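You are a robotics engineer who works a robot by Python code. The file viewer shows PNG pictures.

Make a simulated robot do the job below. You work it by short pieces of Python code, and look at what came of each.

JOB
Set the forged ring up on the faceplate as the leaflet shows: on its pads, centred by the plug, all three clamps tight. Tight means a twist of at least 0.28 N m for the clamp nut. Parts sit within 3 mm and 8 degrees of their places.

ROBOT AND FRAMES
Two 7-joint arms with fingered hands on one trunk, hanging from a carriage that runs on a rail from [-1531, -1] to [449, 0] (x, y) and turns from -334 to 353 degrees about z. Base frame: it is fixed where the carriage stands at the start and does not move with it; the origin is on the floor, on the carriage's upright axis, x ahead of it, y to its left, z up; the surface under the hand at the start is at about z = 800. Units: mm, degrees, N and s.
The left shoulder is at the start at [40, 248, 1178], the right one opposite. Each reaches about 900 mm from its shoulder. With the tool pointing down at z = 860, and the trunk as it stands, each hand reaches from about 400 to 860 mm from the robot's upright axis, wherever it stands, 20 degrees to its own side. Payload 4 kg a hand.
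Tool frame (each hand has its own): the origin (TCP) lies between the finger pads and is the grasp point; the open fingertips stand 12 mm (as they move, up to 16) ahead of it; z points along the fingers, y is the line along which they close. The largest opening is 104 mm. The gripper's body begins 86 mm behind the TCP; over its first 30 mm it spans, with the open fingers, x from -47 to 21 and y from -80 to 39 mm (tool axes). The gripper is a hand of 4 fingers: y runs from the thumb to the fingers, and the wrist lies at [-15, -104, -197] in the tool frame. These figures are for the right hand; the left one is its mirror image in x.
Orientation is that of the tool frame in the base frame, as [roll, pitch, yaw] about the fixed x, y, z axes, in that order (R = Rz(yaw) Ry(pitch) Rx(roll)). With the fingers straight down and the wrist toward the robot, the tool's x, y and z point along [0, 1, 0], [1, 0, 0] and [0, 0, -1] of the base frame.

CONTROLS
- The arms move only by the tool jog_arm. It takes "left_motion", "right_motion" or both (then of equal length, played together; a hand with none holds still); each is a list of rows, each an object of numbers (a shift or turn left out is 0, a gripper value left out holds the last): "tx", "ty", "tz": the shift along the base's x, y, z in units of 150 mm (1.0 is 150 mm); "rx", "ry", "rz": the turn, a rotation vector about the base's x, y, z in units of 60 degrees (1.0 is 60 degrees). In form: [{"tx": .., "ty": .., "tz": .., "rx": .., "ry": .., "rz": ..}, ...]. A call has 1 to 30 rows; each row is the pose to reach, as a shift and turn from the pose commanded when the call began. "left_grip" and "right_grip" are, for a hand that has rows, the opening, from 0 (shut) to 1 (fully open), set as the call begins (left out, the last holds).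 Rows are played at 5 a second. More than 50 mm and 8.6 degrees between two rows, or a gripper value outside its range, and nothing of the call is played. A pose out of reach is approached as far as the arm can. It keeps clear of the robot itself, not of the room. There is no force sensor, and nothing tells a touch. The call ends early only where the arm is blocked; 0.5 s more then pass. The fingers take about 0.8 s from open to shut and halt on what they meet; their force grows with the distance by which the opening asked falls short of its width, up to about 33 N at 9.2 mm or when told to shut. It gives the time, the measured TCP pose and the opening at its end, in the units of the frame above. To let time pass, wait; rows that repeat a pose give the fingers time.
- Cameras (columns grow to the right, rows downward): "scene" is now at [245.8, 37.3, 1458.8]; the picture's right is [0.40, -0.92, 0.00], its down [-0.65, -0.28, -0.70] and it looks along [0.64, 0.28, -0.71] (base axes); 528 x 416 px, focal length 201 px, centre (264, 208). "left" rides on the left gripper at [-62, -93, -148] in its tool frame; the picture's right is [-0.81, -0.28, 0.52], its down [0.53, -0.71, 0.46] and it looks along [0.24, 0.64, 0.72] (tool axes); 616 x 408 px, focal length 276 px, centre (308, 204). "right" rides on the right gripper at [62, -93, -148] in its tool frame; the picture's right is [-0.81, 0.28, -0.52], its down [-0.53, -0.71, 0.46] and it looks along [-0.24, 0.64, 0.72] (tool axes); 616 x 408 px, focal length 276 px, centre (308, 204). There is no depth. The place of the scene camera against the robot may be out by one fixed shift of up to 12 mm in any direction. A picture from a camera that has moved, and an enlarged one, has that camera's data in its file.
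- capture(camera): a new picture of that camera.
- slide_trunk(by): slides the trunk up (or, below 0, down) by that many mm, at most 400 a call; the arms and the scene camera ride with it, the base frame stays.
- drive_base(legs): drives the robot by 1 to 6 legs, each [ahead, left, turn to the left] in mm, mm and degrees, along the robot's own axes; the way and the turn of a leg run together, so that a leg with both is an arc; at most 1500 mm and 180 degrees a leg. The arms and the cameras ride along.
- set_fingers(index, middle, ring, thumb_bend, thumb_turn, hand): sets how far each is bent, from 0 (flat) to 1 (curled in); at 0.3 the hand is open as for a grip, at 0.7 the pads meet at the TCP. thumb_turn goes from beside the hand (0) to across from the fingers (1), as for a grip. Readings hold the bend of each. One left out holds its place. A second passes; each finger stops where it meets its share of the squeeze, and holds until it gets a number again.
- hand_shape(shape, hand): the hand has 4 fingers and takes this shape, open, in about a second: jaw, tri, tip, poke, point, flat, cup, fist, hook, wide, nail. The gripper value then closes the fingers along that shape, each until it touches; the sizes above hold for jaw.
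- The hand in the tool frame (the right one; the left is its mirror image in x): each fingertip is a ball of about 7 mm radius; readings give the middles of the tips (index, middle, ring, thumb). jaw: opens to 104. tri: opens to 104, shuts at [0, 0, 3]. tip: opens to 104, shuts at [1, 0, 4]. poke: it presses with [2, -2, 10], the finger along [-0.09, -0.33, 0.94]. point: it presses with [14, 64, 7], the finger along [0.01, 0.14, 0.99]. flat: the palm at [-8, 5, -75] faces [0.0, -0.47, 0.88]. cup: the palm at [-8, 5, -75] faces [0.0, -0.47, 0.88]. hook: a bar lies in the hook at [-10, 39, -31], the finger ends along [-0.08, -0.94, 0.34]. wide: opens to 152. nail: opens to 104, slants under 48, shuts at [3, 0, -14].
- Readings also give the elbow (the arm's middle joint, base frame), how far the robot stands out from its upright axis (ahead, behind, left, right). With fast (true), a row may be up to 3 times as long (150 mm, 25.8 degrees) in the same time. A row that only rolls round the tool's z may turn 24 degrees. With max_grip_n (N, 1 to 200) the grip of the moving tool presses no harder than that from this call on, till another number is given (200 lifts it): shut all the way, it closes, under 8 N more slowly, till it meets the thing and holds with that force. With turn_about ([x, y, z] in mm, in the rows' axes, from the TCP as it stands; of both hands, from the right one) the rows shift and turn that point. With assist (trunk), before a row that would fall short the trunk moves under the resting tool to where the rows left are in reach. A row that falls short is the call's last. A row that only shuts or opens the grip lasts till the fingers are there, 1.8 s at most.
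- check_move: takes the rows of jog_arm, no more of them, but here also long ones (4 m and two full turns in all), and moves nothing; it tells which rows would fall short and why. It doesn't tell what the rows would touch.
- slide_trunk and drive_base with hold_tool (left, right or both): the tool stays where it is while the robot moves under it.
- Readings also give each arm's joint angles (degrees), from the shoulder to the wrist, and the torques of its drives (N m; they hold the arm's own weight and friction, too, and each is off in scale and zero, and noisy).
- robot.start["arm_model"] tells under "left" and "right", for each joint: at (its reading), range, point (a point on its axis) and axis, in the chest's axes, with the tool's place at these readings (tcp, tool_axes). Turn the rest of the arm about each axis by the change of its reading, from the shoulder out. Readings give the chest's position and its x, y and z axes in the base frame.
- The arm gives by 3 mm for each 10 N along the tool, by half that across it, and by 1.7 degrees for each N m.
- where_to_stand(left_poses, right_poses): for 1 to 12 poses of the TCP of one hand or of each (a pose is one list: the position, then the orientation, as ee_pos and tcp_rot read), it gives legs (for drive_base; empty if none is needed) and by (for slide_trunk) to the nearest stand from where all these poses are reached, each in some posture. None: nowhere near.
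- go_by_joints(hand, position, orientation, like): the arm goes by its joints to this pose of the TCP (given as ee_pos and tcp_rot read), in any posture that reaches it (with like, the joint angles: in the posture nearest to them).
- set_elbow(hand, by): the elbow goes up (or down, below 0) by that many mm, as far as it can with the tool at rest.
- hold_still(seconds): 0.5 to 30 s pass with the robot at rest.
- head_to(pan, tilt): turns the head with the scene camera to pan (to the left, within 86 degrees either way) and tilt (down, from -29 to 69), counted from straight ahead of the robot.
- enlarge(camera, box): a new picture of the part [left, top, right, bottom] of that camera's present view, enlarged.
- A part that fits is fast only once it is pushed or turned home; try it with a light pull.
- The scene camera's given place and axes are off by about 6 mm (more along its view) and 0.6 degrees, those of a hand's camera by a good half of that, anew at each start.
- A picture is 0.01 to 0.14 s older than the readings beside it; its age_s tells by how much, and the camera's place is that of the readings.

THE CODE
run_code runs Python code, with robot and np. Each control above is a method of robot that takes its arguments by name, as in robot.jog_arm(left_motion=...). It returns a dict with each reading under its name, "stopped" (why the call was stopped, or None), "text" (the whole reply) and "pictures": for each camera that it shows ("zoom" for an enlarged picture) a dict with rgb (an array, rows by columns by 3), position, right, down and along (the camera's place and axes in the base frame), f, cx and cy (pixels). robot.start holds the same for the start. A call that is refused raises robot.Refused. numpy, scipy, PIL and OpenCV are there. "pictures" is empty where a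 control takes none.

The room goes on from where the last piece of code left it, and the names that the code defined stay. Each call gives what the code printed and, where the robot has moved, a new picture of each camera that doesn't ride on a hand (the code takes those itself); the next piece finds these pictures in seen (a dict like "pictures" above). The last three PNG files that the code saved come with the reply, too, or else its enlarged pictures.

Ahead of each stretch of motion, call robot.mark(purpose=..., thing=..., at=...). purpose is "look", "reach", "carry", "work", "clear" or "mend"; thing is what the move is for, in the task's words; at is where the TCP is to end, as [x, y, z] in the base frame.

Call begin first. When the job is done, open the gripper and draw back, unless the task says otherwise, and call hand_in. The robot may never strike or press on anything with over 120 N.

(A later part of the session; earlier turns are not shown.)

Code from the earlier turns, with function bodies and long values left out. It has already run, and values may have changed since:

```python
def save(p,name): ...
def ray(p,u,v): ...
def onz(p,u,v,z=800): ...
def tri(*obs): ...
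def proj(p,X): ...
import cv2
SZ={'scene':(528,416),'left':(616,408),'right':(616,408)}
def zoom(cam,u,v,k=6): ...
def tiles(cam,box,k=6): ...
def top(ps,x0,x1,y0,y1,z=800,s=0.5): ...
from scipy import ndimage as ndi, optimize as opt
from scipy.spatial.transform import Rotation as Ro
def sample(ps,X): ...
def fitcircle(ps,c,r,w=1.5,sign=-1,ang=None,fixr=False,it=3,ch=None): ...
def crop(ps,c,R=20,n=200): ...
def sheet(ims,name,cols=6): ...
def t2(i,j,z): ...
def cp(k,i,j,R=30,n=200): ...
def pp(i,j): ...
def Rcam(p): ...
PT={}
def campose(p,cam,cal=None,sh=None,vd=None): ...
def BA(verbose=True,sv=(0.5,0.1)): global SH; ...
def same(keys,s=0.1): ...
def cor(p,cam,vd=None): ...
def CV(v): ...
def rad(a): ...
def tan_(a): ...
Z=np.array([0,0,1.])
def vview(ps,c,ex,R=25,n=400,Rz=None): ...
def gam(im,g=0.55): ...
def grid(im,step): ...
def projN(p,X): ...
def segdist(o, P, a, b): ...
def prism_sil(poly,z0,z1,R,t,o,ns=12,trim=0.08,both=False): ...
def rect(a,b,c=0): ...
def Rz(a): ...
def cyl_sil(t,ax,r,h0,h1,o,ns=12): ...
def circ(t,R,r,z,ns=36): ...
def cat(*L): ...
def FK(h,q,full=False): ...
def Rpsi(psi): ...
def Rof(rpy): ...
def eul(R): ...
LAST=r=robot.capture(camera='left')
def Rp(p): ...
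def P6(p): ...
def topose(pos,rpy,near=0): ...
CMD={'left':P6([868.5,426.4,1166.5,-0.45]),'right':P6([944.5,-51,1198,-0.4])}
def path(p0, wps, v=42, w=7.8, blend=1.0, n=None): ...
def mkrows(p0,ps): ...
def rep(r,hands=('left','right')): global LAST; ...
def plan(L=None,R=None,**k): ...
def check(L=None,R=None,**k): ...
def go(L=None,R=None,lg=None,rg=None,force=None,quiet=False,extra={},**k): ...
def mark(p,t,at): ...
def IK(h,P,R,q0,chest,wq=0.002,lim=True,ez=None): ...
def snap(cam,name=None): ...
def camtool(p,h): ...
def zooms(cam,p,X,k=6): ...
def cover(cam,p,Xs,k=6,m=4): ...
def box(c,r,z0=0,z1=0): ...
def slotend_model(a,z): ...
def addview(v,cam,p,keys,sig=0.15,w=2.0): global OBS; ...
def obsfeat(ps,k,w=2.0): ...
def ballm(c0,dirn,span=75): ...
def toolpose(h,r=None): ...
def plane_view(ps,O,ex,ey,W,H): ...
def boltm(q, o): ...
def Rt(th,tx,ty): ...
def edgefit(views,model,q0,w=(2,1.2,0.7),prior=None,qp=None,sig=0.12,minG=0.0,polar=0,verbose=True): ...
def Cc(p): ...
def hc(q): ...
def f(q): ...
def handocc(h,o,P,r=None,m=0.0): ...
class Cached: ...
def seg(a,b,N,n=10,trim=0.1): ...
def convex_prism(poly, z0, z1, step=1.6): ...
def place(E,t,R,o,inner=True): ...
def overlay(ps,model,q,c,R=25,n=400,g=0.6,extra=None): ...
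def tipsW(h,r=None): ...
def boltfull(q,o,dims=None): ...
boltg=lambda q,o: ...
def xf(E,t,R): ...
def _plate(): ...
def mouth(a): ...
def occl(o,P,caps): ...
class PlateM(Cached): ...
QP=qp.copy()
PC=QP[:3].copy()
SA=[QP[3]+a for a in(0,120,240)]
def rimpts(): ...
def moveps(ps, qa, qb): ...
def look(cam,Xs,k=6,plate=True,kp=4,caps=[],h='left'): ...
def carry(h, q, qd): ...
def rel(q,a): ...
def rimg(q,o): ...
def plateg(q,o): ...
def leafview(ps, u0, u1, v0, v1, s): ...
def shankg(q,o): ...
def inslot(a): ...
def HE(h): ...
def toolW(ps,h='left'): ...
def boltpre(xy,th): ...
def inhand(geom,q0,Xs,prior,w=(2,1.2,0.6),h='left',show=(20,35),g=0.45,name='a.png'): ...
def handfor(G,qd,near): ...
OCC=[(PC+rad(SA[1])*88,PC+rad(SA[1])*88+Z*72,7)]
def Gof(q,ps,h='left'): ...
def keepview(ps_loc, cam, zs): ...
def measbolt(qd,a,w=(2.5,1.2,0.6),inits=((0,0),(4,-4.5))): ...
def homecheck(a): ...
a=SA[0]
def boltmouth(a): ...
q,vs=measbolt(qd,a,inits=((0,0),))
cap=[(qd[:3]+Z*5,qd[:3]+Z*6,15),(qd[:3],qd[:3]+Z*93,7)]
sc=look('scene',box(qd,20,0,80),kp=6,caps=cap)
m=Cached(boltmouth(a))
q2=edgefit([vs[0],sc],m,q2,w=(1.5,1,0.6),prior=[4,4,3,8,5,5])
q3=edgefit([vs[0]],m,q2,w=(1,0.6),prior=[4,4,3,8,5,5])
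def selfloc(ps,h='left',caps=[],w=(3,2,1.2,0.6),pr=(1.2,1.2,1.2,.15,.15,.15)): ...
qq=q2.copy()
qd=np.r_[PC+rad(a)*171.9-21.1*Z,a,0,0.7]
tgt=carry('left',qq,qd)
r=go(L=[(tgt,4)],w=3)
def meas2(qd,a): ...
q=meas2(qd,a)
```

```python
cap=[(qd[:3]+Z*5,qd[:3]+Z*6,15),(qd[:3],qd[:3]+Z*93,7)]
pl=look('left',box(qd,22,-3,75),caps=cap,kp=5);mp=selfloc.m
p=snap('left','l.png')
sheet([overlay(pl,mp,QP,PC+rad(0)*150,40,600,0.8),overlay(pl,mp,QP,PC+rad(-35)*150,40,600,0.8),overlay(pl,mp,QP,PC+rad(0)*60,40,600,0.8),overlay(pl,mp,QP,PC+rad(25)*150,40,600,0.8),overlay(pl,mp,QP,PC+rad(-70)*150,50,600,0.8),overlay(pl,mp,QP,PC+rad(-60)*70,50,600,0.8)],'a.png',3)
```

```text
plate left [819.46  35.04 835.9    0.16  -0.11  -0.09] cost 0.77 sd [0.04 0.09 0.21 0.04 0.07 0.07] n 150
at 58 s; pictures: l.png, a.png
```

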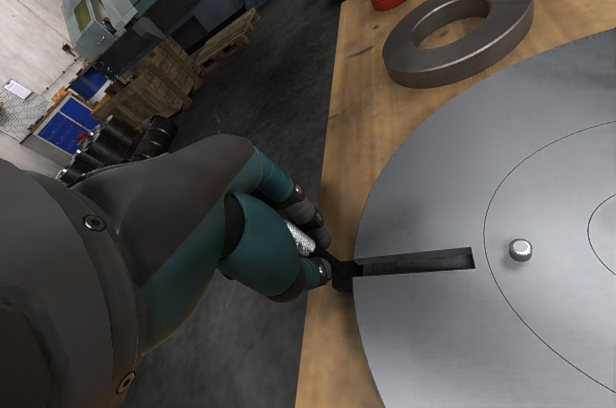

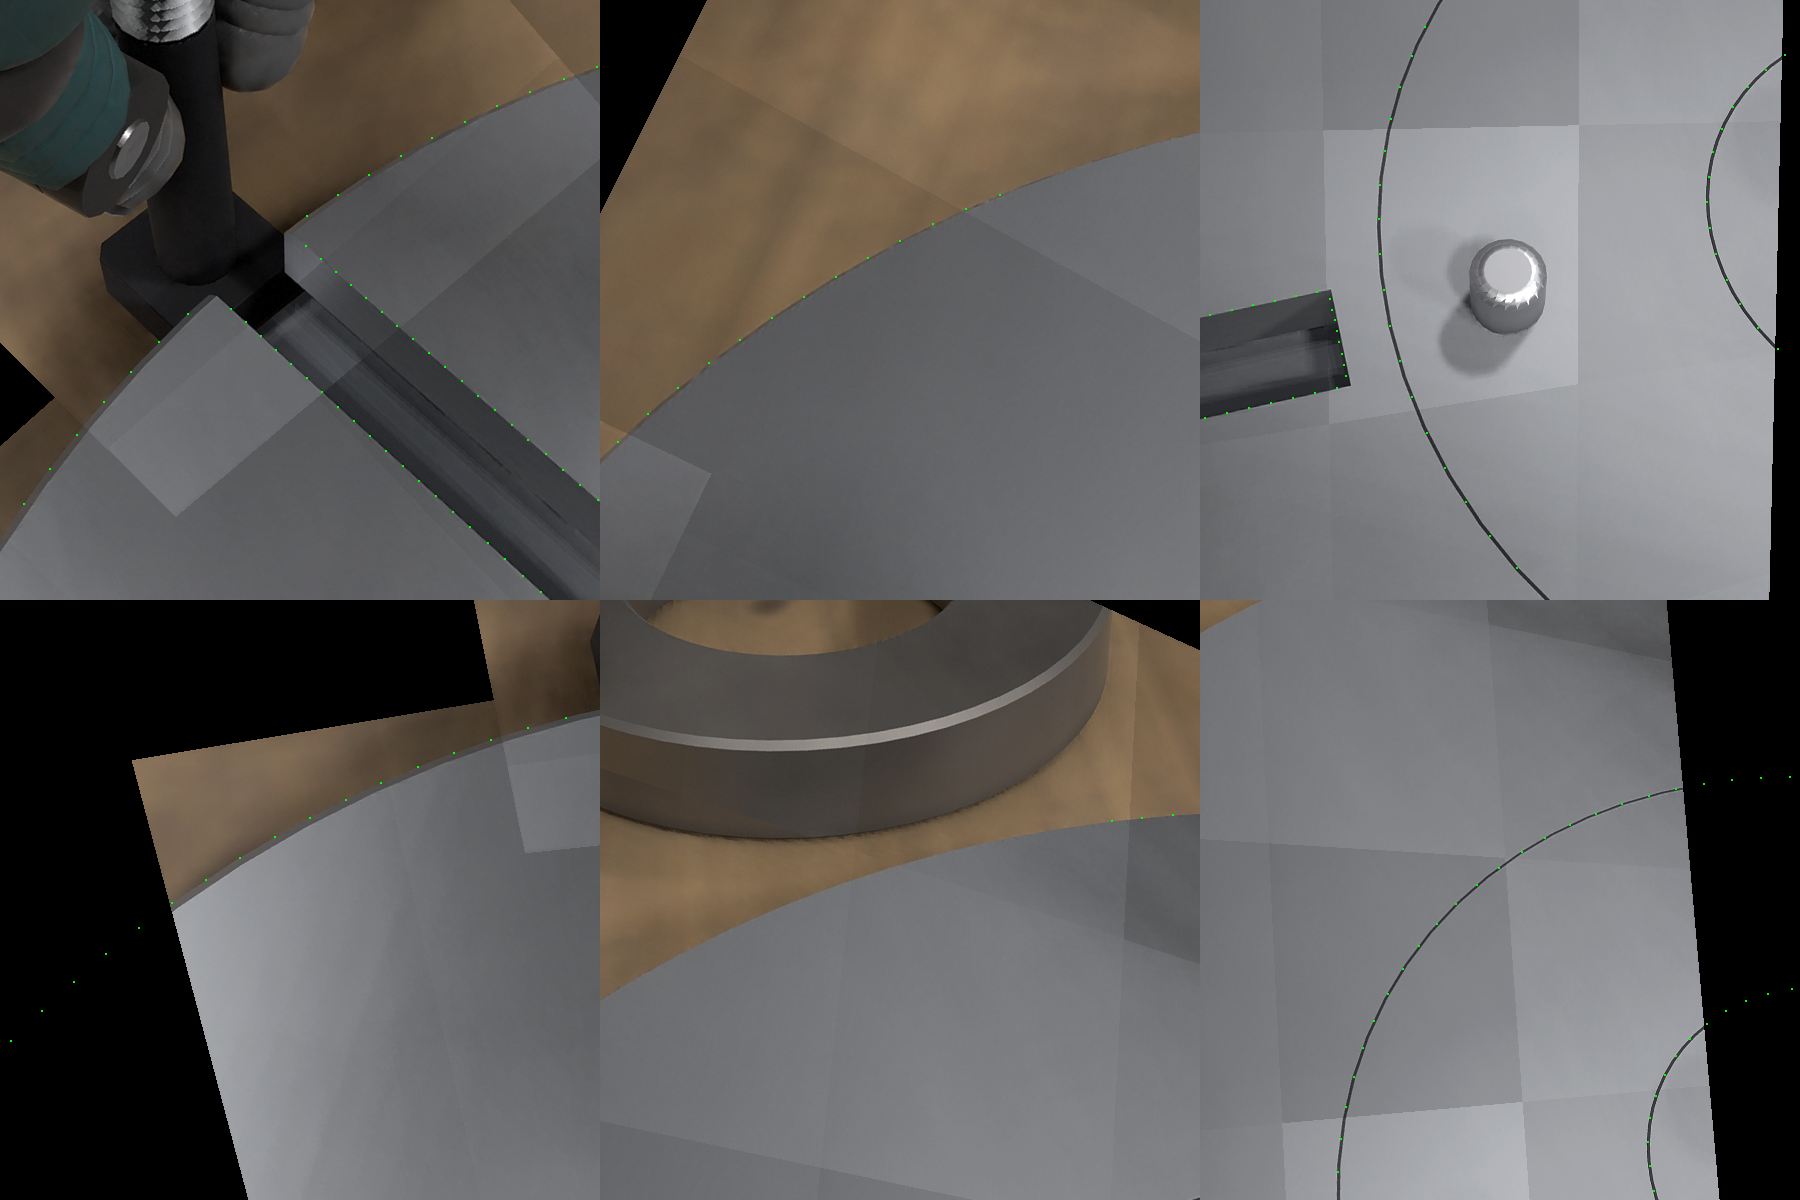

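```python
def sample(ps,X):
    # X: (...,3); if X has a profile axis (n,k,3) each profile is read from one picture only
    X=np.asarray(X,float);out=np.full(X.shape,np.nan);prof=X.ndim==3
    best=np.zeros(X.shape[0] if prof else X.shape[:-1])
    for p in ps:
        d=X-p['position'];z=d@p['along']
        u=p['cx']+p['f']*(d@p['right'])/z-0.5;v=p['cy']+p['f']*(d@p['down'])/z-0.5
        h,w=p['rgb'].shape[:2]
        m=np.minimum(np.minimum(u+.5,w-.5-u),np.minimum(v+.5,h-.5-v))*(z>0)
        if prof: m=m.min(1)
        m=np.where(m>0,np.minimum(m,30)*0.1+p['f']*1e-2,0);k=m>best
        if k.any():
            out[k]=np.stack([ndi.map_coordinates(p['rgb'][...,c],[v[k],u[k]],order=1,mode='nearest',output=float) for c in range(3)],-1)*p.get('gain',1);best[k]=m[k]
    return out
def plane_view(ps,O,ex,ey,W,H):
    i,j=np.meshgrid(np.arange(W),np.arange(H))
    X=np.array(O,float)+i[...,None]*np.array(ex,float)+j[...,None]*np.array(ey,float)
    out=np.zeros((H,W,3),np.uint8);best=np.zeros((H,W))
    for p in ps:
        d=X-p['position'];z=d@p['along']
        u=(p['cx']+p['f']*(d@p['right'])/z-0.5).astype(np.float32);v=(p['cy']+p['f']*(d@p['down'])/z-0.5).astype(np.float32)
        h,w=p['rgb'].shape[:2]
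        m=np.minimum(np.minimum(u+1,w-u),np.minimum(v+1,h-v))*(z>0);m=np.where(m>0,np.minimum(m,30)*0.1+p['f']*1e-2,0)
        k=m>best
        if k.any():
            im=cv2.remap(np.asarray(p['rgb'],np.uint8),u,v,cv2.INTER_CUBIC,borderMode=cv2.BORDER_REPLICATE);out[k]=np.clip(im[k]*p.get('gain',1),0,255);best[k]=m[k]
    return out
def gain(z,p):
    k=z['f']/p['f'];h,w=z['rgb'].shape[:2];l=p['cx']-z['cx']/k;t=p['cy']-z['cy']/k
    sub=p['rgb'][max(0,int(round(t))):int(round(t+h/k)),max(0,int(round(l))):int(round(l+w/k))]
    z['gain']=float(sub.mean()/z['rgb'].mean());return z
def cover(cam,p,Xs,k=6,m=4):
    Xs=np.array(Xs);pc=cor(p,cam);Xs=Xs[(Xs-pc['position'])@pc['along']>20]
    uv=projN(pc,Xs);W,H=SZ[cam]
    b=[max(0,uv[:,0].min()-m),max(0,uv[:,1].min()-m),min(W,uv[:,0].max()+m),min(H,uv[:,1].max()+m)]
    if b[2]<=b[0] or b[3]<=b[1]: return []
    return [gain(z,p) for z in tiles(cam,b,k)]
def tiles(cam,box,k=6,ov=9):
    W,H=SZ[cam];w,h=W/k,H/k
    nx=max(1,int(np.ceil((box[2]-box[0]-ov)/(w-ov))));ny=max(1,int(np.ceil((box[3]-box[1]-ov)/(h-ov))))
    us=np.linspace(box[0]+w/2,box[2]-w/2,nx) if nx>1 else [(box[0]+box[2])/2]
    vs=np.linspace(box[1]+h/2,box[3]-h/2,ny) if ny>1 else [(box[1]+box[3])/2]
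    return [zoom(cam,u,v,k) for v in vs for u in us]
q=meas2(q,a)
```

```text
plate left [819.47  35.1  836.04   0.15  -0.06  -0.07] cost 0.44 sd [0.04 0.08 0.18 0.04 0.06 0.07] n 150
r 171.29 side -0.56 z -21.81 dth 0.4 lean_r 1.5 lean_t -0.1 cost 0.5 [0.26 0.19 0.57 0.69 0.16 0.16]
plate scene [820.29  36.71 833.57   0.23  -0.06   0.09] cost 0.12 sd [0.17 0.08 0.48 0.04 0.12 0.11] n 408
fit [991.    36.71 813.74   0.52   0.07   1.45] sd [0.17 0.11 0.34 0.73 0.13 0.13] n [111, 65] med 0.31
r 171.14 side -0.45 z -21.49 dth 0.3 lean_r 1.5 lean_t -0.1
in tool [-1.5  -1.82 53.59] axis lean [0.43 4.09] tool-CMD [ 0.48  0.81 -1.03 -0.03 -0.14  0.04]
at 58 s; pictures: a.png
```

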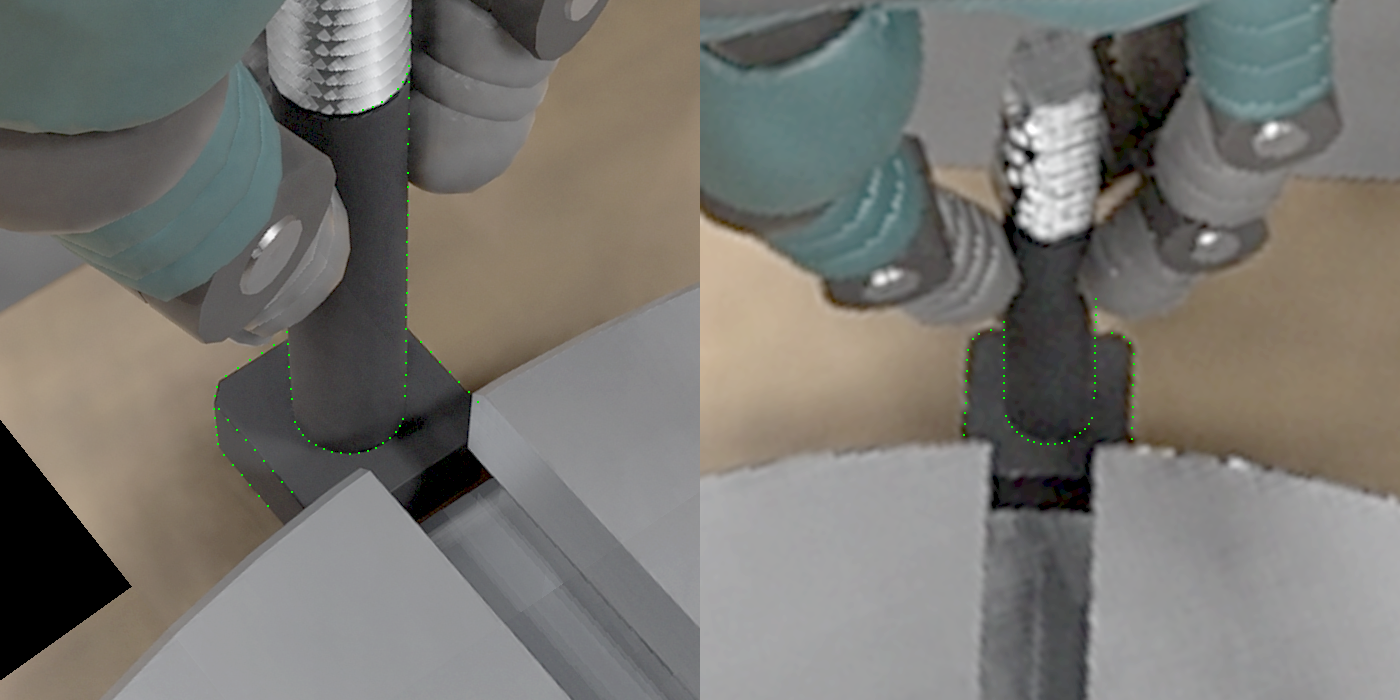

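```python
mark('work','T-bolt',CMD['left']-np.r_[rad(a)*84,0,0,0])
d=np.r_[0.4*tan_(a)+0.1*Z,0,0,0];c=CMD['left'].copy()
r=go(L=np.array([c+d-np.r_[rad(a)*k,0,0,0] for k in(1,2.5,4.5,7)]));print(r['left_fingertips'])
q=meas2(np.r_[PC+rad(a)*164.3-21.5*Z,a,0,1],a)
```

```text
left t 59.4 pose [984.5   38.9  868.3  -65.08  -3.29  -0.76] err [-0.52  0.41 -0.14 -0.18  0.03 -0.05] open 4.1 
   q [44.3, 16.8, -57.3, 57.3, 74.6, -47.0, -46.3] elb [654.3, 316.1, 1150.5] tq [19.16, -0.41, 5.88, 5.31, 0.58, 0.44, 0.08]
[[-8.5, 11.6, 4.4], [8.8, 5.5, 3.1], [25.4, -4.2, -66.3], [0.2, -9.2, 3.4]]
plate left [818.99  33.88 836.13   0.24  -0.08  -0.06] cost 0.4 sd [0.04 0.07 0.16 0.04 0.06 0.06] n 159
r 166.59 side -0.95 z -21.74 dth 0.9 lean_r -1.9 lean_t 0.4 cost 0.74 [0.38 0.26 0.74 1.36 0.2  0.19]
plate scene [820.12  36.71 833.61   0.23  -0.06   0.09] cost 0.13 sd [0.17 0.08 0.48 0.04 0.12 0.11] n 403
fit [986.46  36.2  813.42   0.74  -0.37  -1.88] sd [0.21 0.14 0.42 1.21 0.15 0.15] n [93, 43] med 0.34
r 166.60 side -0.94 z -21.81 dth 0.5 lean_r -1.9 lean_t 0.4
in tool [ 0.79 -0.2  54.22] axis lean [-2.37  2.26] tool-CMD [ 0.16  0.43 -0.87 -0.06 -0.1   0.02]
at 59 s; pictures: scene, a.png
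```

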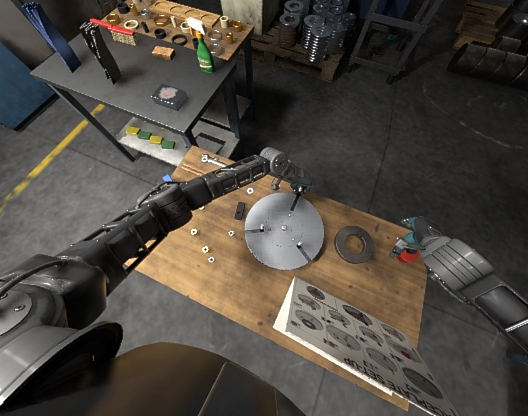

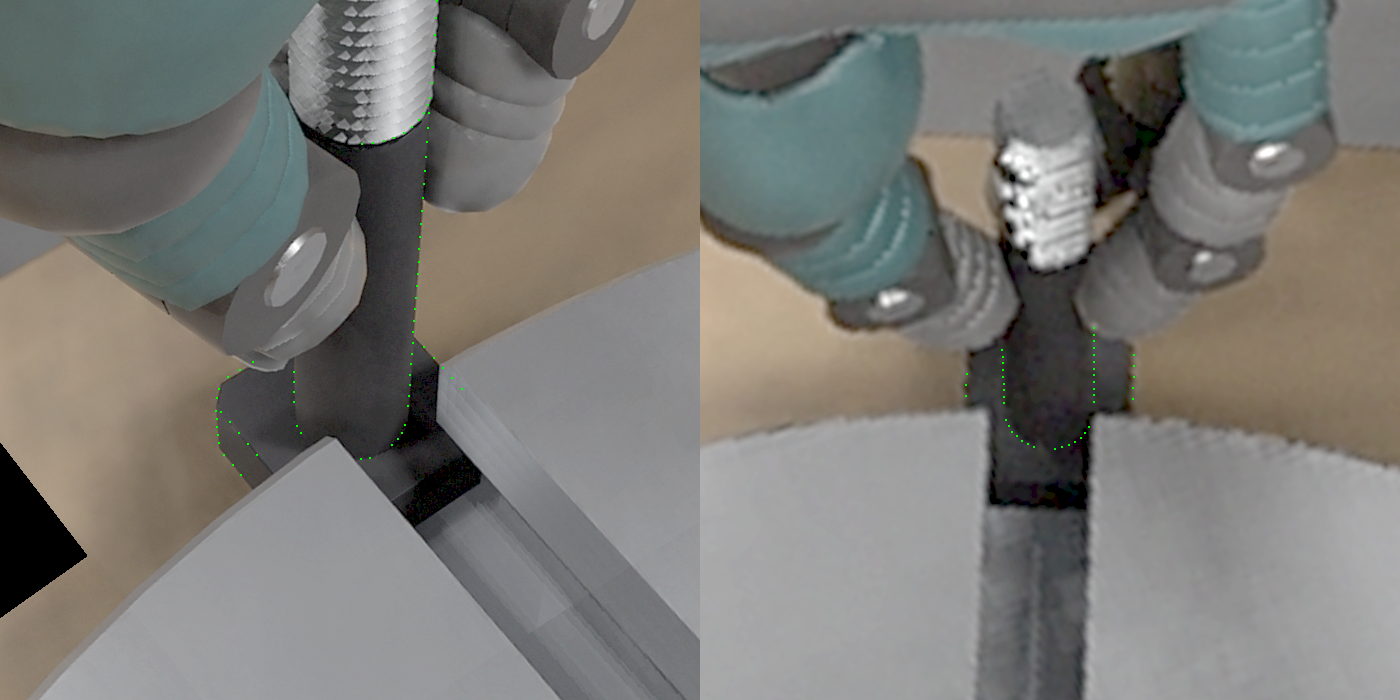

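```python
t1=carry('left',q,np.r_[PC+rad(a)*165.5+tan_(a)*0.0-21.3*Z,a,0,0.5])
r=go(L=np.vstack([[t1],[t1-np.r_[rad(a)*k,0,0,0] for k in(2,5,9,14,18)]]));print(r['left_fingertips'])
def inslot2(a):
    def g(q,o):
        P,Tn,N,use=boltg(q,o);s=np.clip((PC[2]-P[:,2])/(o[2]-P[:,2]),0,1);X=P+(o-P)*s[:,None]-PC
        return P,Tn,N,use&((P[:,2]>PC[2])|((np.abs(X@tan_(a))<6.6)&(np.abs((P-PC)@tan_(a))<6.8)&(X@rad(a)>82.4)))
    return g
def measin(r0,a,w=(3,1.5,0.6)):
    qd=np.r_[PC+rad(a)*r0-21.6*Z,a,0,0];pl=look('left',box(qd,22,-3,75),caps=[(qd[:3],qd[:3]+Z*93,8)],kp=5)
    m=Cached(inslot2(a));q=edgefit([pl],m,qd,w=w,prior=[5,5,.3,1,2,2]);print(rel(q,a));Gof(q,pl)
    sheet([overlay(pl,m,q,qd[:3]+Z*30,35,600,0.45)],'a.png');return q
q=measin(148,a)
```

```text
left t 61.0 pose [974.    40.6  871.   -65.16  -2.92   1.07] err [ 5.78  1.59  2.03  0.22  0.02 -0.63] open 2.9 
   q [44.6, 18.6, -59.4, 60.2, 75.2, -48.3, -43.0] elb [650.8, 328.0, 1151.2] tq [14.66, -2.65, 3.21, 7.03, 1.6, -1.63, 0.46]
[[-8.8, 12.2, 5.2], [9.2, 7.9, 5.4], [25.7, -6.5, -62.4], [0.2, -9.2, 3.4]]
plate left [820.12  35.55 833.62   0.24  -0.1   -0.1 ] cost 0.78 sd [0.04 0.1  0.22 0.04 0.07 0.06] n 158
fit [970.1   37.56 813.6   -0.04   1.07  -1.77] sd [0.15 0.2  0.29 0.93 0.16 0.12] n [101] med 1.47
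r 150.25 side 0.48 z -21.63 dth -0.2 lean_r -1.8 lean_t -1.1
in tool [-3.28 -1.34 56.91] axis lean [-4.48  2.24] tool-CMD [ 6.75  1.55  1.35  0.31  0.08 -0.36]
at 61 s; pictures: scene, a.png
```

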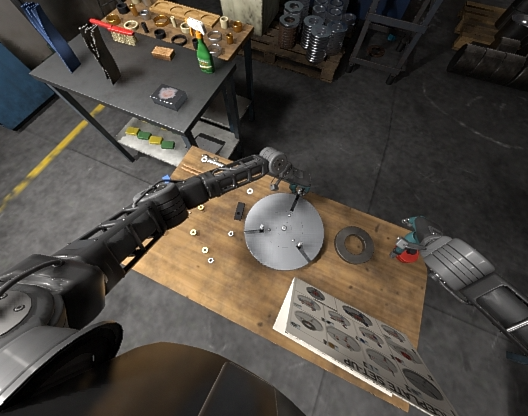

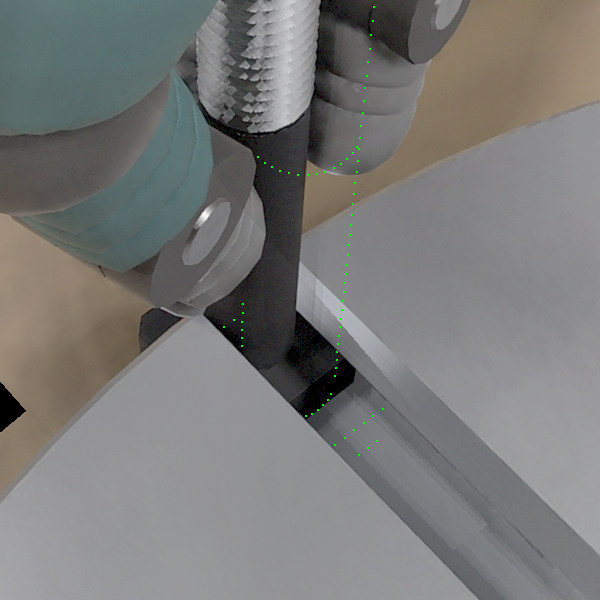

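```python
q=measin(157.5,a)
mark('mend','T-bolt',CMD['left']+np.r_[rad(a)*10,0,0,0])
c=CMD['left'].copy()
r=go(L=np.array([c+np.r_[rad(a)*k,0,0,0] for k in(4,8,10.5)]));print(r['left_fingertips'])
q=measin(157.5,a)
```

```text
plate left [820.12  35.55 833.61   0.23  -0.1   -0.09] cost 0.76 sd [0.04 0.1  0.22 0.03 0.07 0.07] n 166
fit [978.81  37.1  813.64   0.33   0.49  -2.97] sd [0.15 0.17 0.3  0.88 0.15 0.11] n [75] med 0.45
r 158.95 side -0.01 z -21.59 dth 0.1 lean_r -3.0 lean_t -0.5
in tool [ 4.39  2.78 56.74] axis lean [-5.3   1.22] tool-CMD [ 6.74  1.59  1.4   0.32  0.08 -0.37]
left t 62.1 pose [978.9   38.2  868.9  -65.45  -2.98   1.72] err [ 0.18 -0.85 -0.07 -0.07 -0.04  0.02] open 2.9 
   q [45.6, 17.0, -58.8, 56.9, 76.5, -49.1, -45.3] elb [655.9, 316.0, 1153.5] tq [18.31, 0.66, 5.51, 4.77, 0.13, 0.39, 0.06]
[[-8.8, 9.8, 4.3], [7.9, 9.9, 3.7], [25.3, -6.2, -55.7], [-0.1, -10.8, 3.3]]
plate left [819.46  35.11 835.61   0.26  -0.16  -0.1 ] cost 0.78 sd [0.04 0.09 0.21 0.04 0.07 0.07] n 166
fit [978.85  37.42 813.62   0.2   -0.59   1.2 ] sd [0.15 0.17 0.3  0.87 0.18 0.16] n [69] med 0.31
r 158.99 side 0.30 z -21.60 dth 0.0 lean_r 1.2 lean_t 0.6
in tool [ 1.72 -0.46 56.04] axis lean [-1.54  1.87] tool-CMD [0.54 0.1  0.69 0.   0.01 0.13]
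at 62 s; pictures: scene, a.png
```

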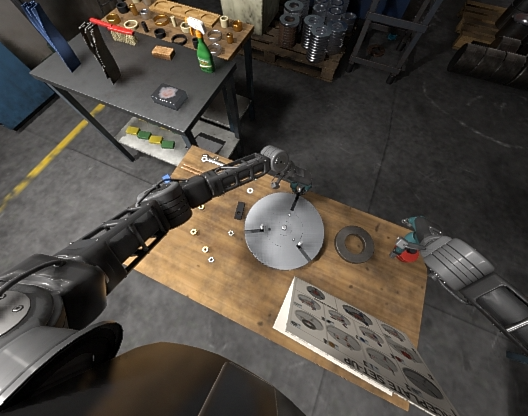

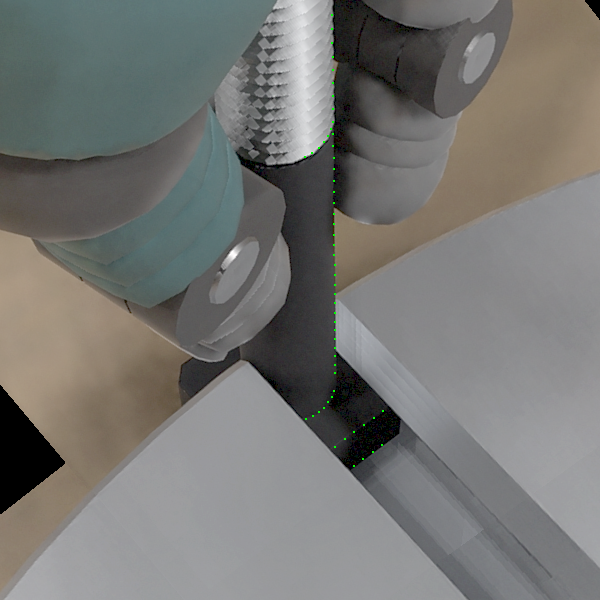

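```python
c=CMD['left'].copy();b=PC+rad(a)*159+tan_(a)*0.2
g=np.r_[b[:2]-rad(-65)[:2]*1.5-[0.4,0.3],849.3,-65,0,0]
mark('mend','T-bolt',g)
r=go(L=np.array([c]),lg=0.14,force=200,quiet=True)
r=go(L=[(g,10)]);print(r['left_fingertips'])
q=measin(159,a)
```

```text
left t 64.3 pose [977.6   38.7  848.8  -64.9   -0.18   0.14] err [-0.22  0.33 -0.5   0.1  -0.18  0.14] open 16.1 
   q [45.0, 15.6, -60.5, 55.2, 72.7, -46.3, -44.1] elb [656.2, 306.4, 1147.8] tq [18.89, -1.11, 5.43, 5.05, 0.49, 0.45, 0.0]
[[-9.8, 14.1, 4.0], [8.3, 15.2, 3.7], [25.3, -6.2, -55.7], [0.1, -14.8, 2.9]]
plate left [820.29  34.38 834.79   0.32  -0.24  -0.08] cost 0.7 sd [0.04 0.09 0.22 0.04 0.07 0.07] n 147
fit [978.51  37.32 813.63   0.11   0.18   0.38] sd [0.17 0.18 0.3  0.88 0.18 0.17] n [64] med 0.31
r 158.65 side 0.21 z -21.60 dth -0.1 lean_r 0.4 lean_t -0.2
in tool [-1.1   0.92 34.26] axis lean [-0.01  0.48] tool-CMD [ 1.39  0.4  -1.42  0.19 -0.26  0.18]
at 64 s; pictures: scene, a.png
```

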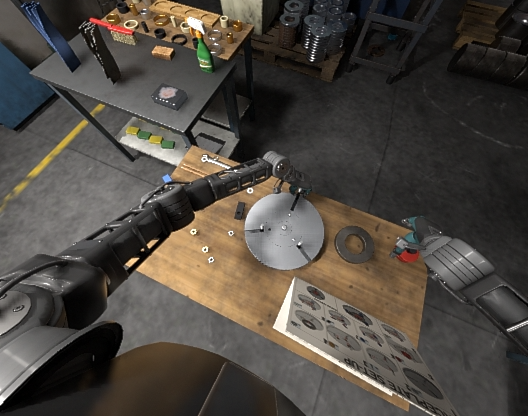

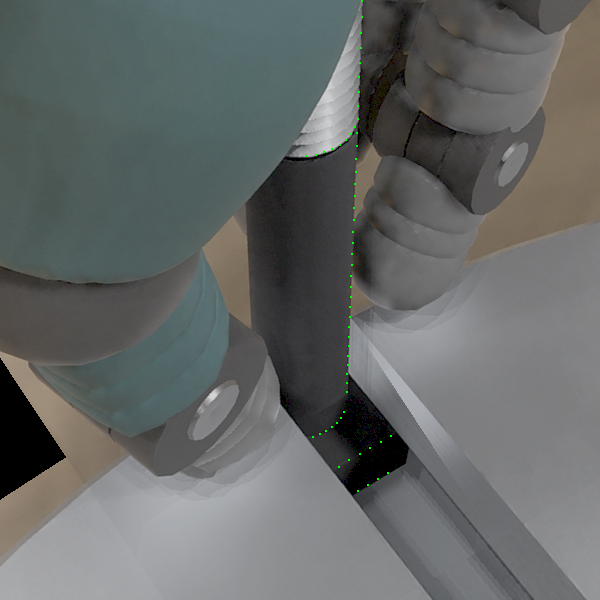

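```python
c=CMD['left']+[-0.7,-0.3,0,0,0,0]
r=go(L=np.array([c]),lg=0.035,force=7,quiet=True)
r=go(L=np.array([CMD['left']]),lg=0.035);print(r['left_fingertips'])
mark('work','T-bolt',c-np.r_[rad(a)*72,0,0,0])
r=go(L=np.array([c+[0,0,0.5,0,0,t]-np.r_[rad(a)*k,0,0,0] for k,t in((1,1.5),(3,3),(6,3),(10,3),(15,3),(20,3))]));print(r['left_fingertips'])
q=measin(139.5,a)
```

```text
left t 66.1 pose [978.8   37.3  849.7  -64.9   -0.18   0.14] err [ 1.68 -0.77  0.4   0.1  -0.18  0.14] open 6.2 
   q [45.0, 15.8, -60.6, 55.7, 72.5, -46.3, -43.6] elb [656.3, 307.6, 1148.6] tq [18.11, -0.47, 5.62, 4.9, 0.37, 0.44, 0.03]
[[-8.8, 9.3, 4.0], [9.7, 8.4, 3.1], [24.5, -4.4, -63.1], [0.5, -9.5, 2.2]]
left t 67.8 pose [957.9   39.2  848.8  -64.82  -0.11   2.82] err [ 0.78  1.2  -1.    0.18 -0.11 -0.18] open 4.7 
   q [43.8, 17.7, -60.9, 59.9, 71.7, -48.6, -39.8] elb [649.2, 322.2, 1146.2] tq [18.57, -0.82, 5.65, 5.08, 0.51, 0.33, 0.02]
[[-8.8, 9.3, 4.0], [9.5, 7.0, 3.3], [24.5, -4.4, -63.1], [0.1, -10.0, 3.1]]
plate left [819.86  34.62 834.6    0.17  -0.13  -0.05] cost 0.42 sd [0.05 0.06 0.14 0.04 0.05 0.07] n 152
fit [957.8   37.28 813.64  -0.43   0.25   0.6 ] sd [0.16 0.19 0.3  0.94 0.19 0.16] n [63] med 0.39
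r 137.94 side 0.24 z -21.58 dth -0.6 lean_r 0.6 lean_t -0.3
in tool [ 0.86  1.68 36.2 ] axis lean [-2.17 -0.62] tool-CMD [ 0.97  0.5   0.07  0.23 -0.11 -0.17]
at 68 s; pictures: scene, a.png
```

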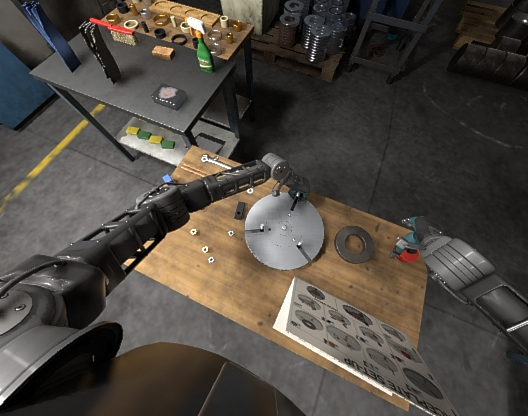

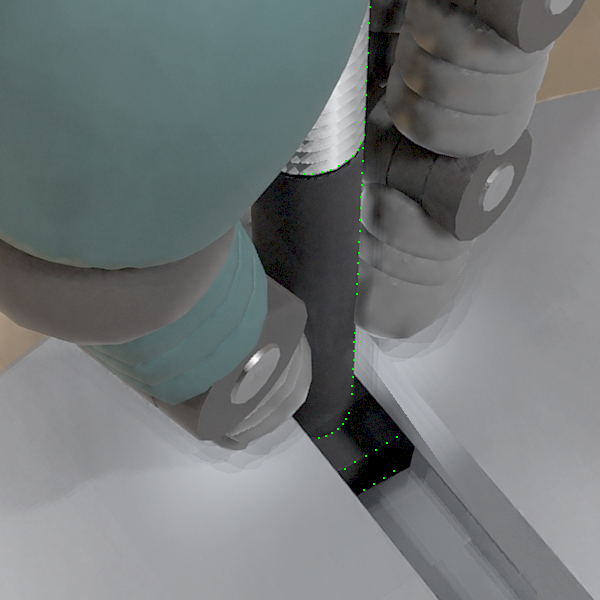

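```python
c=CMD['left'].copy()
r=go(L=[(c-np.r_[rad(a)*43,0,0,0],9),(c-np.r_[rad(a)*51,0,0,0],4)]);print(r['left_fingertips'])
q=measin(88,a)
```

```text
left t 70.1 pose [907.1   38.8  849.4  -64.93  -0.15   2.91] err [ 0.98  0.97 -0.4   0.07 -0.15 -0.09] open 4.1 
   q [39.4, 24.9, -63.7, 74.7, 66.3, -47.1, -29.7] elb [624.5, 360.9, 1135.4] tq [15.99, -0.1, 5.63, 4.84, 0.43, 0.28, 0.05]
[[-9.0, 9.2, 4.9], [9.3, 8.8, 3.8], [25.8, -6.3, -60.9], [0.3, -10.6, 3.2]]
plate left [819.18  35.31 835.2    0.15  -0.04  -0.14] cost 0.11 sd [0.04 0.04 0.08 0.03 0.03 0.04] n 183
fit [908.11  37.34 813.63   0.2    0.4   -0.45] sd [1.61 1.32 0.3  1.   1.13 1.39] n [40] med 0.16
r 88.26 side 0.47 z -21.60 dth 0.0 lean_r -0.5 lean_t -0.4
in tool [ 1.79  1.26 36.  ] axis lean [-3.29 -0.9 ] tool-CMD [ 1.66  0.01 -0.11  0.2  -0.19 -0.09]
at 70 s; pictures: scene, a.png
```

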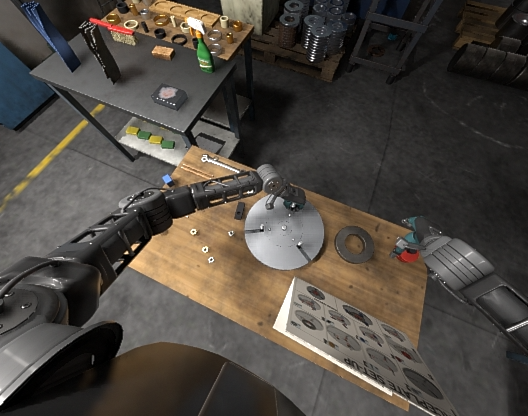

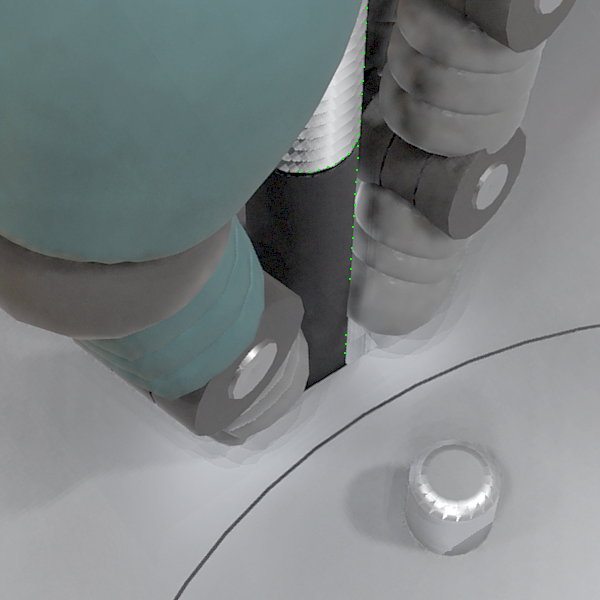

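```python
OCC.append((PC+rad(SA[0])*88,PC+rad(SA[0])*88+Z*72,7))
def facing(e,o,lo=0.1,hi=2): f=((o-e[0])*e[2]).sum(1)/np.linalg.norm(o-e[0],axis=1);return (f>lo)&(f<hi)
def ping(q,o): # x,y,r,h,rtop
    t=np.r_[q[:2],PC[2]];I=np.eye(3);e=circ(t,I,q[2],0,30);c=cyl_sil(t,Z,q[2],1,q[3]-2.5,o,8);f=circ(t,I,q[4],q[3],24)
    return cat(e+(facing(e,o),),c+(np.ones(16,bool),),f+(np.ones(24,bool),))
ims=[];PIN={}
views=[CV('l2'),CV('s2'),CV('s1')]
pl=look('left',box(PC+rad(0)*60,10,0,12),kp=5)
for a in SA:
    vs=views+([pl] if a<1 else [])
    q=edgefit(vs,ping,[*(PC+rad(a)*59)[:2],5,10,3.4],w=(2,1,0.6),prior=[3,3,.5,2,.7]);d=np.r_[q[:2],0]-PC;print(d@rad(a),d@tan_(a));PIN[a]=q
    ims+=[overlay(v,ping,q,np.r_[q[:2],840],12,300) for v in (vs[-1] if a<1 else vs[0],vs[1])]
def padfull(q,o,dims=None): # x,y,z,th,tx,ty ; R,H,ch,ri
    R_,H,ch,ri=q[6:] if dims is None else dims
    t=q[:3];R=Rt(0,q[4],q[5])
    a=circ(t,R,R_-ch,H,48);b=circ(t,R,ri+ch,H,30);c=circ(t,R,R_,ch,48);d=cyl_sil(t,R[:,2],R_,2,H-2,o,8)
    return cat(a+(np.ones(48,bool),),b+(np.ones(30,bool),),c+(facing(c,o),),d+(np.ones(16,bool),))
q=edgefit([CV('l2'),CV('s2'),CV('l1')],padfull,[*PT['padA'][:2],799.15,0,0,0,12,15,.8,5.2],w=(1,.6),prior=[2,2,.1,1,.01,.01,1,2,.3,.5])
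ims.append(overlay(CV('l2'),padfull,q,q[:3]+Z*7,18,300))
sheet(ims,'a.png',4)
c=CMD['left'].copy()
check(L=[c+[0,0,85,0,0,0],[660,368,880,-90],[660,368,813,-90],[660,368,870,-90],[790,88,930,-122],[790,88,850,-122],[790,88,930,-122],[767,397,870,-60],[767,397,813,-60]])
check(L=[c+[0,0,85,0,0,0],[617,288,880,-25],[617,288,813,-25],[617,288,870,-25],[880,37,935,65],[880,37,850,65]])
```

```text
plate left [819.18  35.31 835.2    0.15  -0.04  -0.14] cost 0.12 sd [0.04 0.04 0.08 0.03 0.03 0.04] n 184
fit [878.74  36.93   4.82  10.05   3.83] sd [0.07 0.08 0.06 0.16 0.07] n [54, 52, 51, 53] med 0.68
58.883016396208454 0.15598513357598245
fit [790.15  87.66   4.95  10.1    3.59] sd [0.08 0.09 0.06 0.13 0.08] n [54, 51, 51] med 0.36
59.09483554068527 -0.020748772780171624
fit [790.26 -14.3    4.73  10.34   3.73] sd [0.1  0.11 0.08 0.15 0.1 ] n [54, 51, 52] med 0.51
58.849613920709274 -0.4047768147360704
fit [767.41 396.87 799.13  -0.    -0.     0.    11.81  15.07   0.63   5.35] sd [0.07 0.06 0.09 1.   0.01 0.01 0.09 0.16 0.09 0.1 ] n [87, 114, 94] med 0.25
{'left': 38} every row is in reach
left fingertips at the last pose, as now bent (base frame): [[764.0, 385.0, 819.0], [779.0, 395.0, 820.0], [786.0, 415.0, 885.0], [761.0, 407.0, 821.0]]
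{'left': 30} every row is in reach
left fingertips at the last pose, as now bent (base frame): [[892.0, 42.0, 845.0], [875.0, 48.0, 846.0], [855.0, 42.0, 911.0], [875.0, 27.0, 847.0]]
at 70 s; pictures: scene, a.png
```

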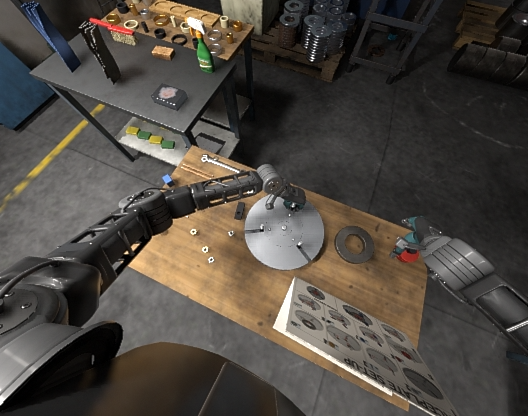

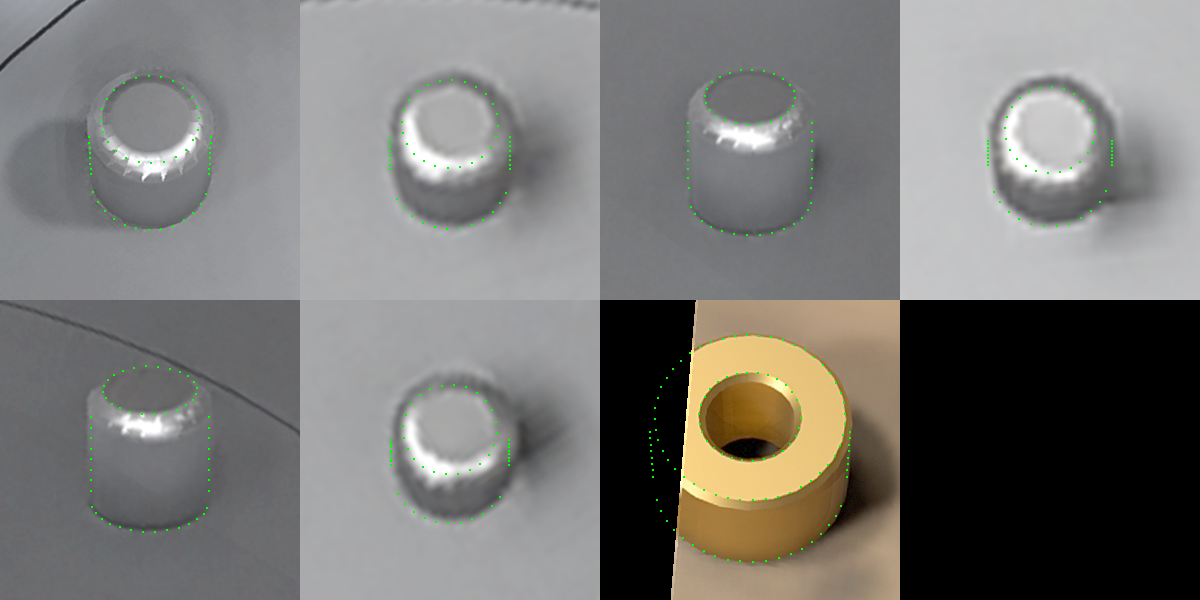

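```python
PD=(11.95,15,0.78,5.2)
padg=lambda q,o:padfull(q,o,PD)
c=CMD['left'].copy();mark('clear','T-bolt',c+[0,0,85,0,0,0])
r=go(L=np.array([c]),lg=0.36,force=200,quiet=True)
g=np.r_[PT['padB'][:2]-[0.5,0],813,-90];mark('reach','pad',g)
r=go(L=[c+[0,0,88,0,0,0],[735,270,928,-85],[g[0],g[1],855,-90],(g,18)],v=45);print(r['left_fingertips'])
def partpre(geom,q0,R,H,prior=[5,5,1,8,.15,.15],h='left',w=(3,1.5,0.6),g=0.6):
    return inhand(geom,np.array(q0,float),box(q0,R+4,0,H),prior,w=w,h=h,show=(H/2,R+22),g=g)
q,G=partpre(padg,[*PT['padB'][:2],799.8,0,0,0],12,15)
```

```text
left t 75.0 pose [658.7 369.4 813.5 -89.7  -0.   -0. ] err [-1.16  1.01  0.5   0.3  -0.   -0.  ] open 37.0 
   q [6.2, 76.9, -56.2, 97.7, 118.2, -40.5, -104.8] elb [449.4, 562.9, 1269.4] tq [6.64, 12.96, 4.96, 2.18, 0.37, -0.22, 0.06]
[[-9.2, 26.4, 5.0], [9.3, 25.8, 4.3], [25.2, -6.6, -56.1], [-0.1, -27.4, 2.8]]
fit [661.05 367.92 799.63  -0.     0.01   0.02] sd [0.19 0.36 0.55 8.   0.14 0.14] n [71] med 0.3
in tool [ 1.45  0.75 13.78] axis lean [-0.06  0.19]
at 75 s; pictures: scene, a.png
```

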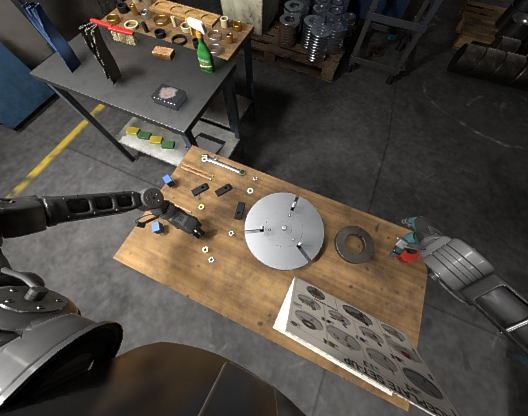

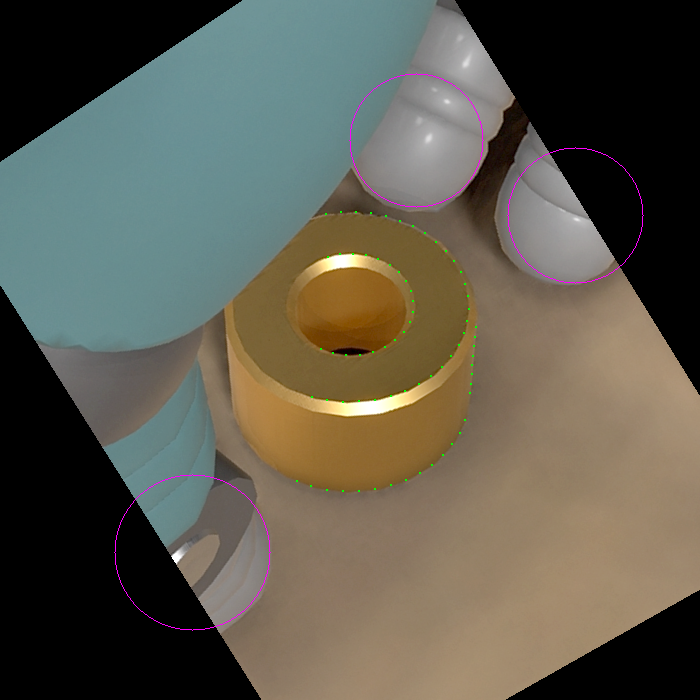

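```python
r=go(L=np.array([CMD['left']]),lg=0.16,force=7);print(r['left_fingertips'])
q,G=partpre(padg,q,12,15,prior=[3,3,.4,8,2,2],w=(2,1,.6))
```

```text
left t 76.3 pose [658.9 369.4 813.6 -89.7  -0.   -0. ] err [-0.96  1.01  0.6   0.3  -0.   -0.  ] open 18.9 
   q [6.3, 76.9, -56.2, 97.8, 118.1, -40.5, -104.7] elb [449.4, 562.9, 1269.4] tq [5.89, 12.79, 5.37, 2.23, 0.48, -0.23, 0.07]
[[-8.0, 15.2, 3.9], [8.7, 16.0, 4.0], [24.1, -6.4, -60.3], [0.4, -17.1, 2.2]]
fit [660.93 369.04 799.64  -0.     1.56  -0.27] sd [0.15 0.29 0.38 8.   0.68 0.45] n [57] med 0.32
in tool [ 1.2  -0.26 13.82] axis lean [-0.34  1.69]
at 76 s; pictures: scene, a.png
```

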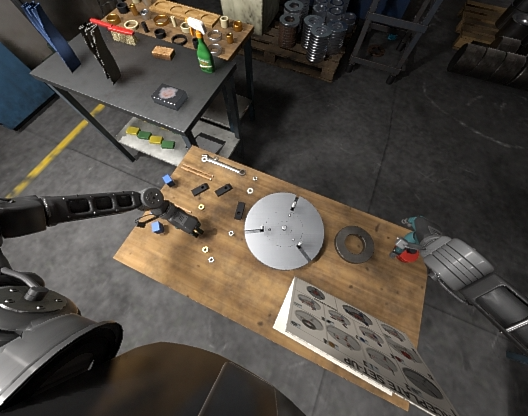

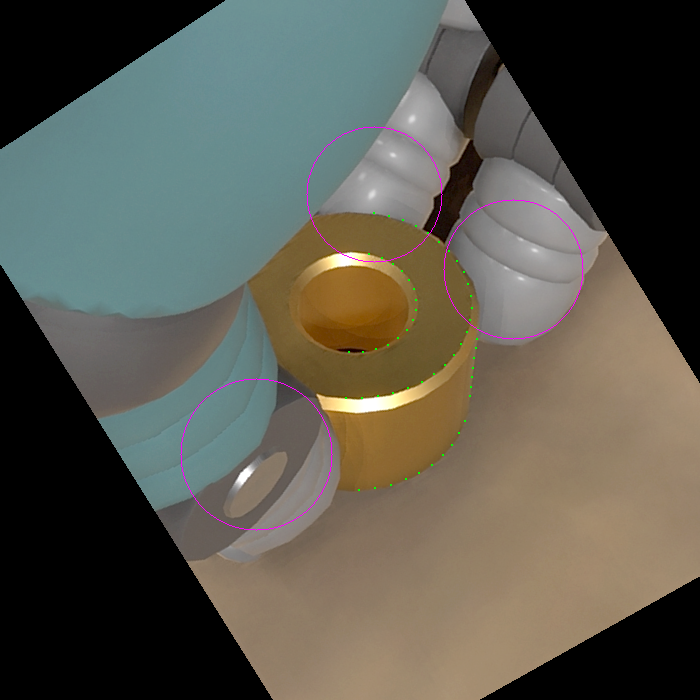

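```python
def roundfor(G,P,psi):
    # hand pose with heading psi that sets a round part (in-tool pose G) upright at P
    R=Rpsi(psi);ax=R@G[1][:,2];rv=np.cross(ax,Z);R=Ro.from_rotvec(rv).as_matrix()@R
    return topose(np.array(P)-R@G[0],eul(R),psi)
def overpin(geom,P,R_,H,G,caps=[],h='left',prior=[3,3,.5,8,2,2],w=(2.5,1.2,0.6),g=0.6,th=None,extra=None):
    pl=look(h,box(P,R_+8,-12,H+5),caps=caps+[(np.array(P)+Z*H/2,np.array(P)+Z*(H/2+.1),np.hypot(R_,H/2)+1)],kp=5,h=h)
    T,R=toolW(pl,h);Rw=R@G[1];x=topose([0,0,0],eul(Rw@np.diag([1,-1,-1])),0)
    q0=np.r_[T+R@G[0],x[3]+90 if th is None else th,x[4:]]
    if th is None: 
        y=Ro.from_rotvec(-np.radians([x[4],x[5],0])).as_matrix()@Rw[:,0];q0[3]=np.degrees(np.arctan2(y[1],y[0]))
    def gg(q,o):
        Pp,Tn,N,use=geom(q,o);return Pp,Tn,N,use.astype(int)*occl(o,Pp,OCC+caps)
    m=Cached(gg,h);q=edgefit([pl],m,q0,w=w,prior=prior);print('off',q[:3]-P,'cost',round(edgefit.cost,2));G2=Gof(q,pl,h)
    sheet([overlay(pl,m,q,q[:3]+Z*H/3,R_+18,700,g)],'a.png');return q,G2,pl
a=SA[1];pin=PC+rad(a)*59;tgt=roundfor(G,pin+Z*13,-125);print(tgt)
c=CMD['left'].copy();mark('carry','pad',tgt-[0,0,13,0,0,0])
r=go(L=[(c+[0,0,30,0,0,0],15),[750,190,935,-115],tgt+[0,0,75,0,0,0],(tgt+[0,0,15,0,0,0],25),(tgt,10)]);print(r['left_fingertips'])
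q,G2,pl=overpin(padg,pin+Z*13,12,15,G)
```

```text
[ 789.36   88.33  862.05 -125.     -1.2     1.25]
left t 80.0 pose [ 789.3    90.1   861.4  -124.9    -1.06    1.1 ] err [-0.06  1.77 -0.65  0.1   0.14 -0.14] open 18.1 
   q [38.7, 32.3, -65.4, 82.7, 88.8, -74.5, -88.9] elb [610.0, 397.0, 1145.4] tq [15.19, 1.34, 6.64, 4.79, 0.75, -0.06, 0.04]
[[-8.0, 15.2, 3.9], [8.7, 15.0, 4.3], [25.7, -3.8, -66.6], [0.3, -16.2, 3.4]]
plate left [818.5   35.71 836.43   0.22  -0.04   0.04] cost 0.25 sd [0.05 0.06 0.07 0.03 0.08 0.04] n 151
fit [791.29  89.88 847.22 -35.17  -0.4   -0.52] sd [0.17 0.38 0.46 8.   0.68 0.75] n [46] med 0.39
off [ 1.11  2.32 -1.01] cost 0.61
in tool [ 2.02 -0.88 13.78] axis lean [-1.01  1.65] tool-CMD [ 0.08  2.27 -1.02  0.25  0.01 -0.  ]
at 80 s; pictures: scene, a.png
```

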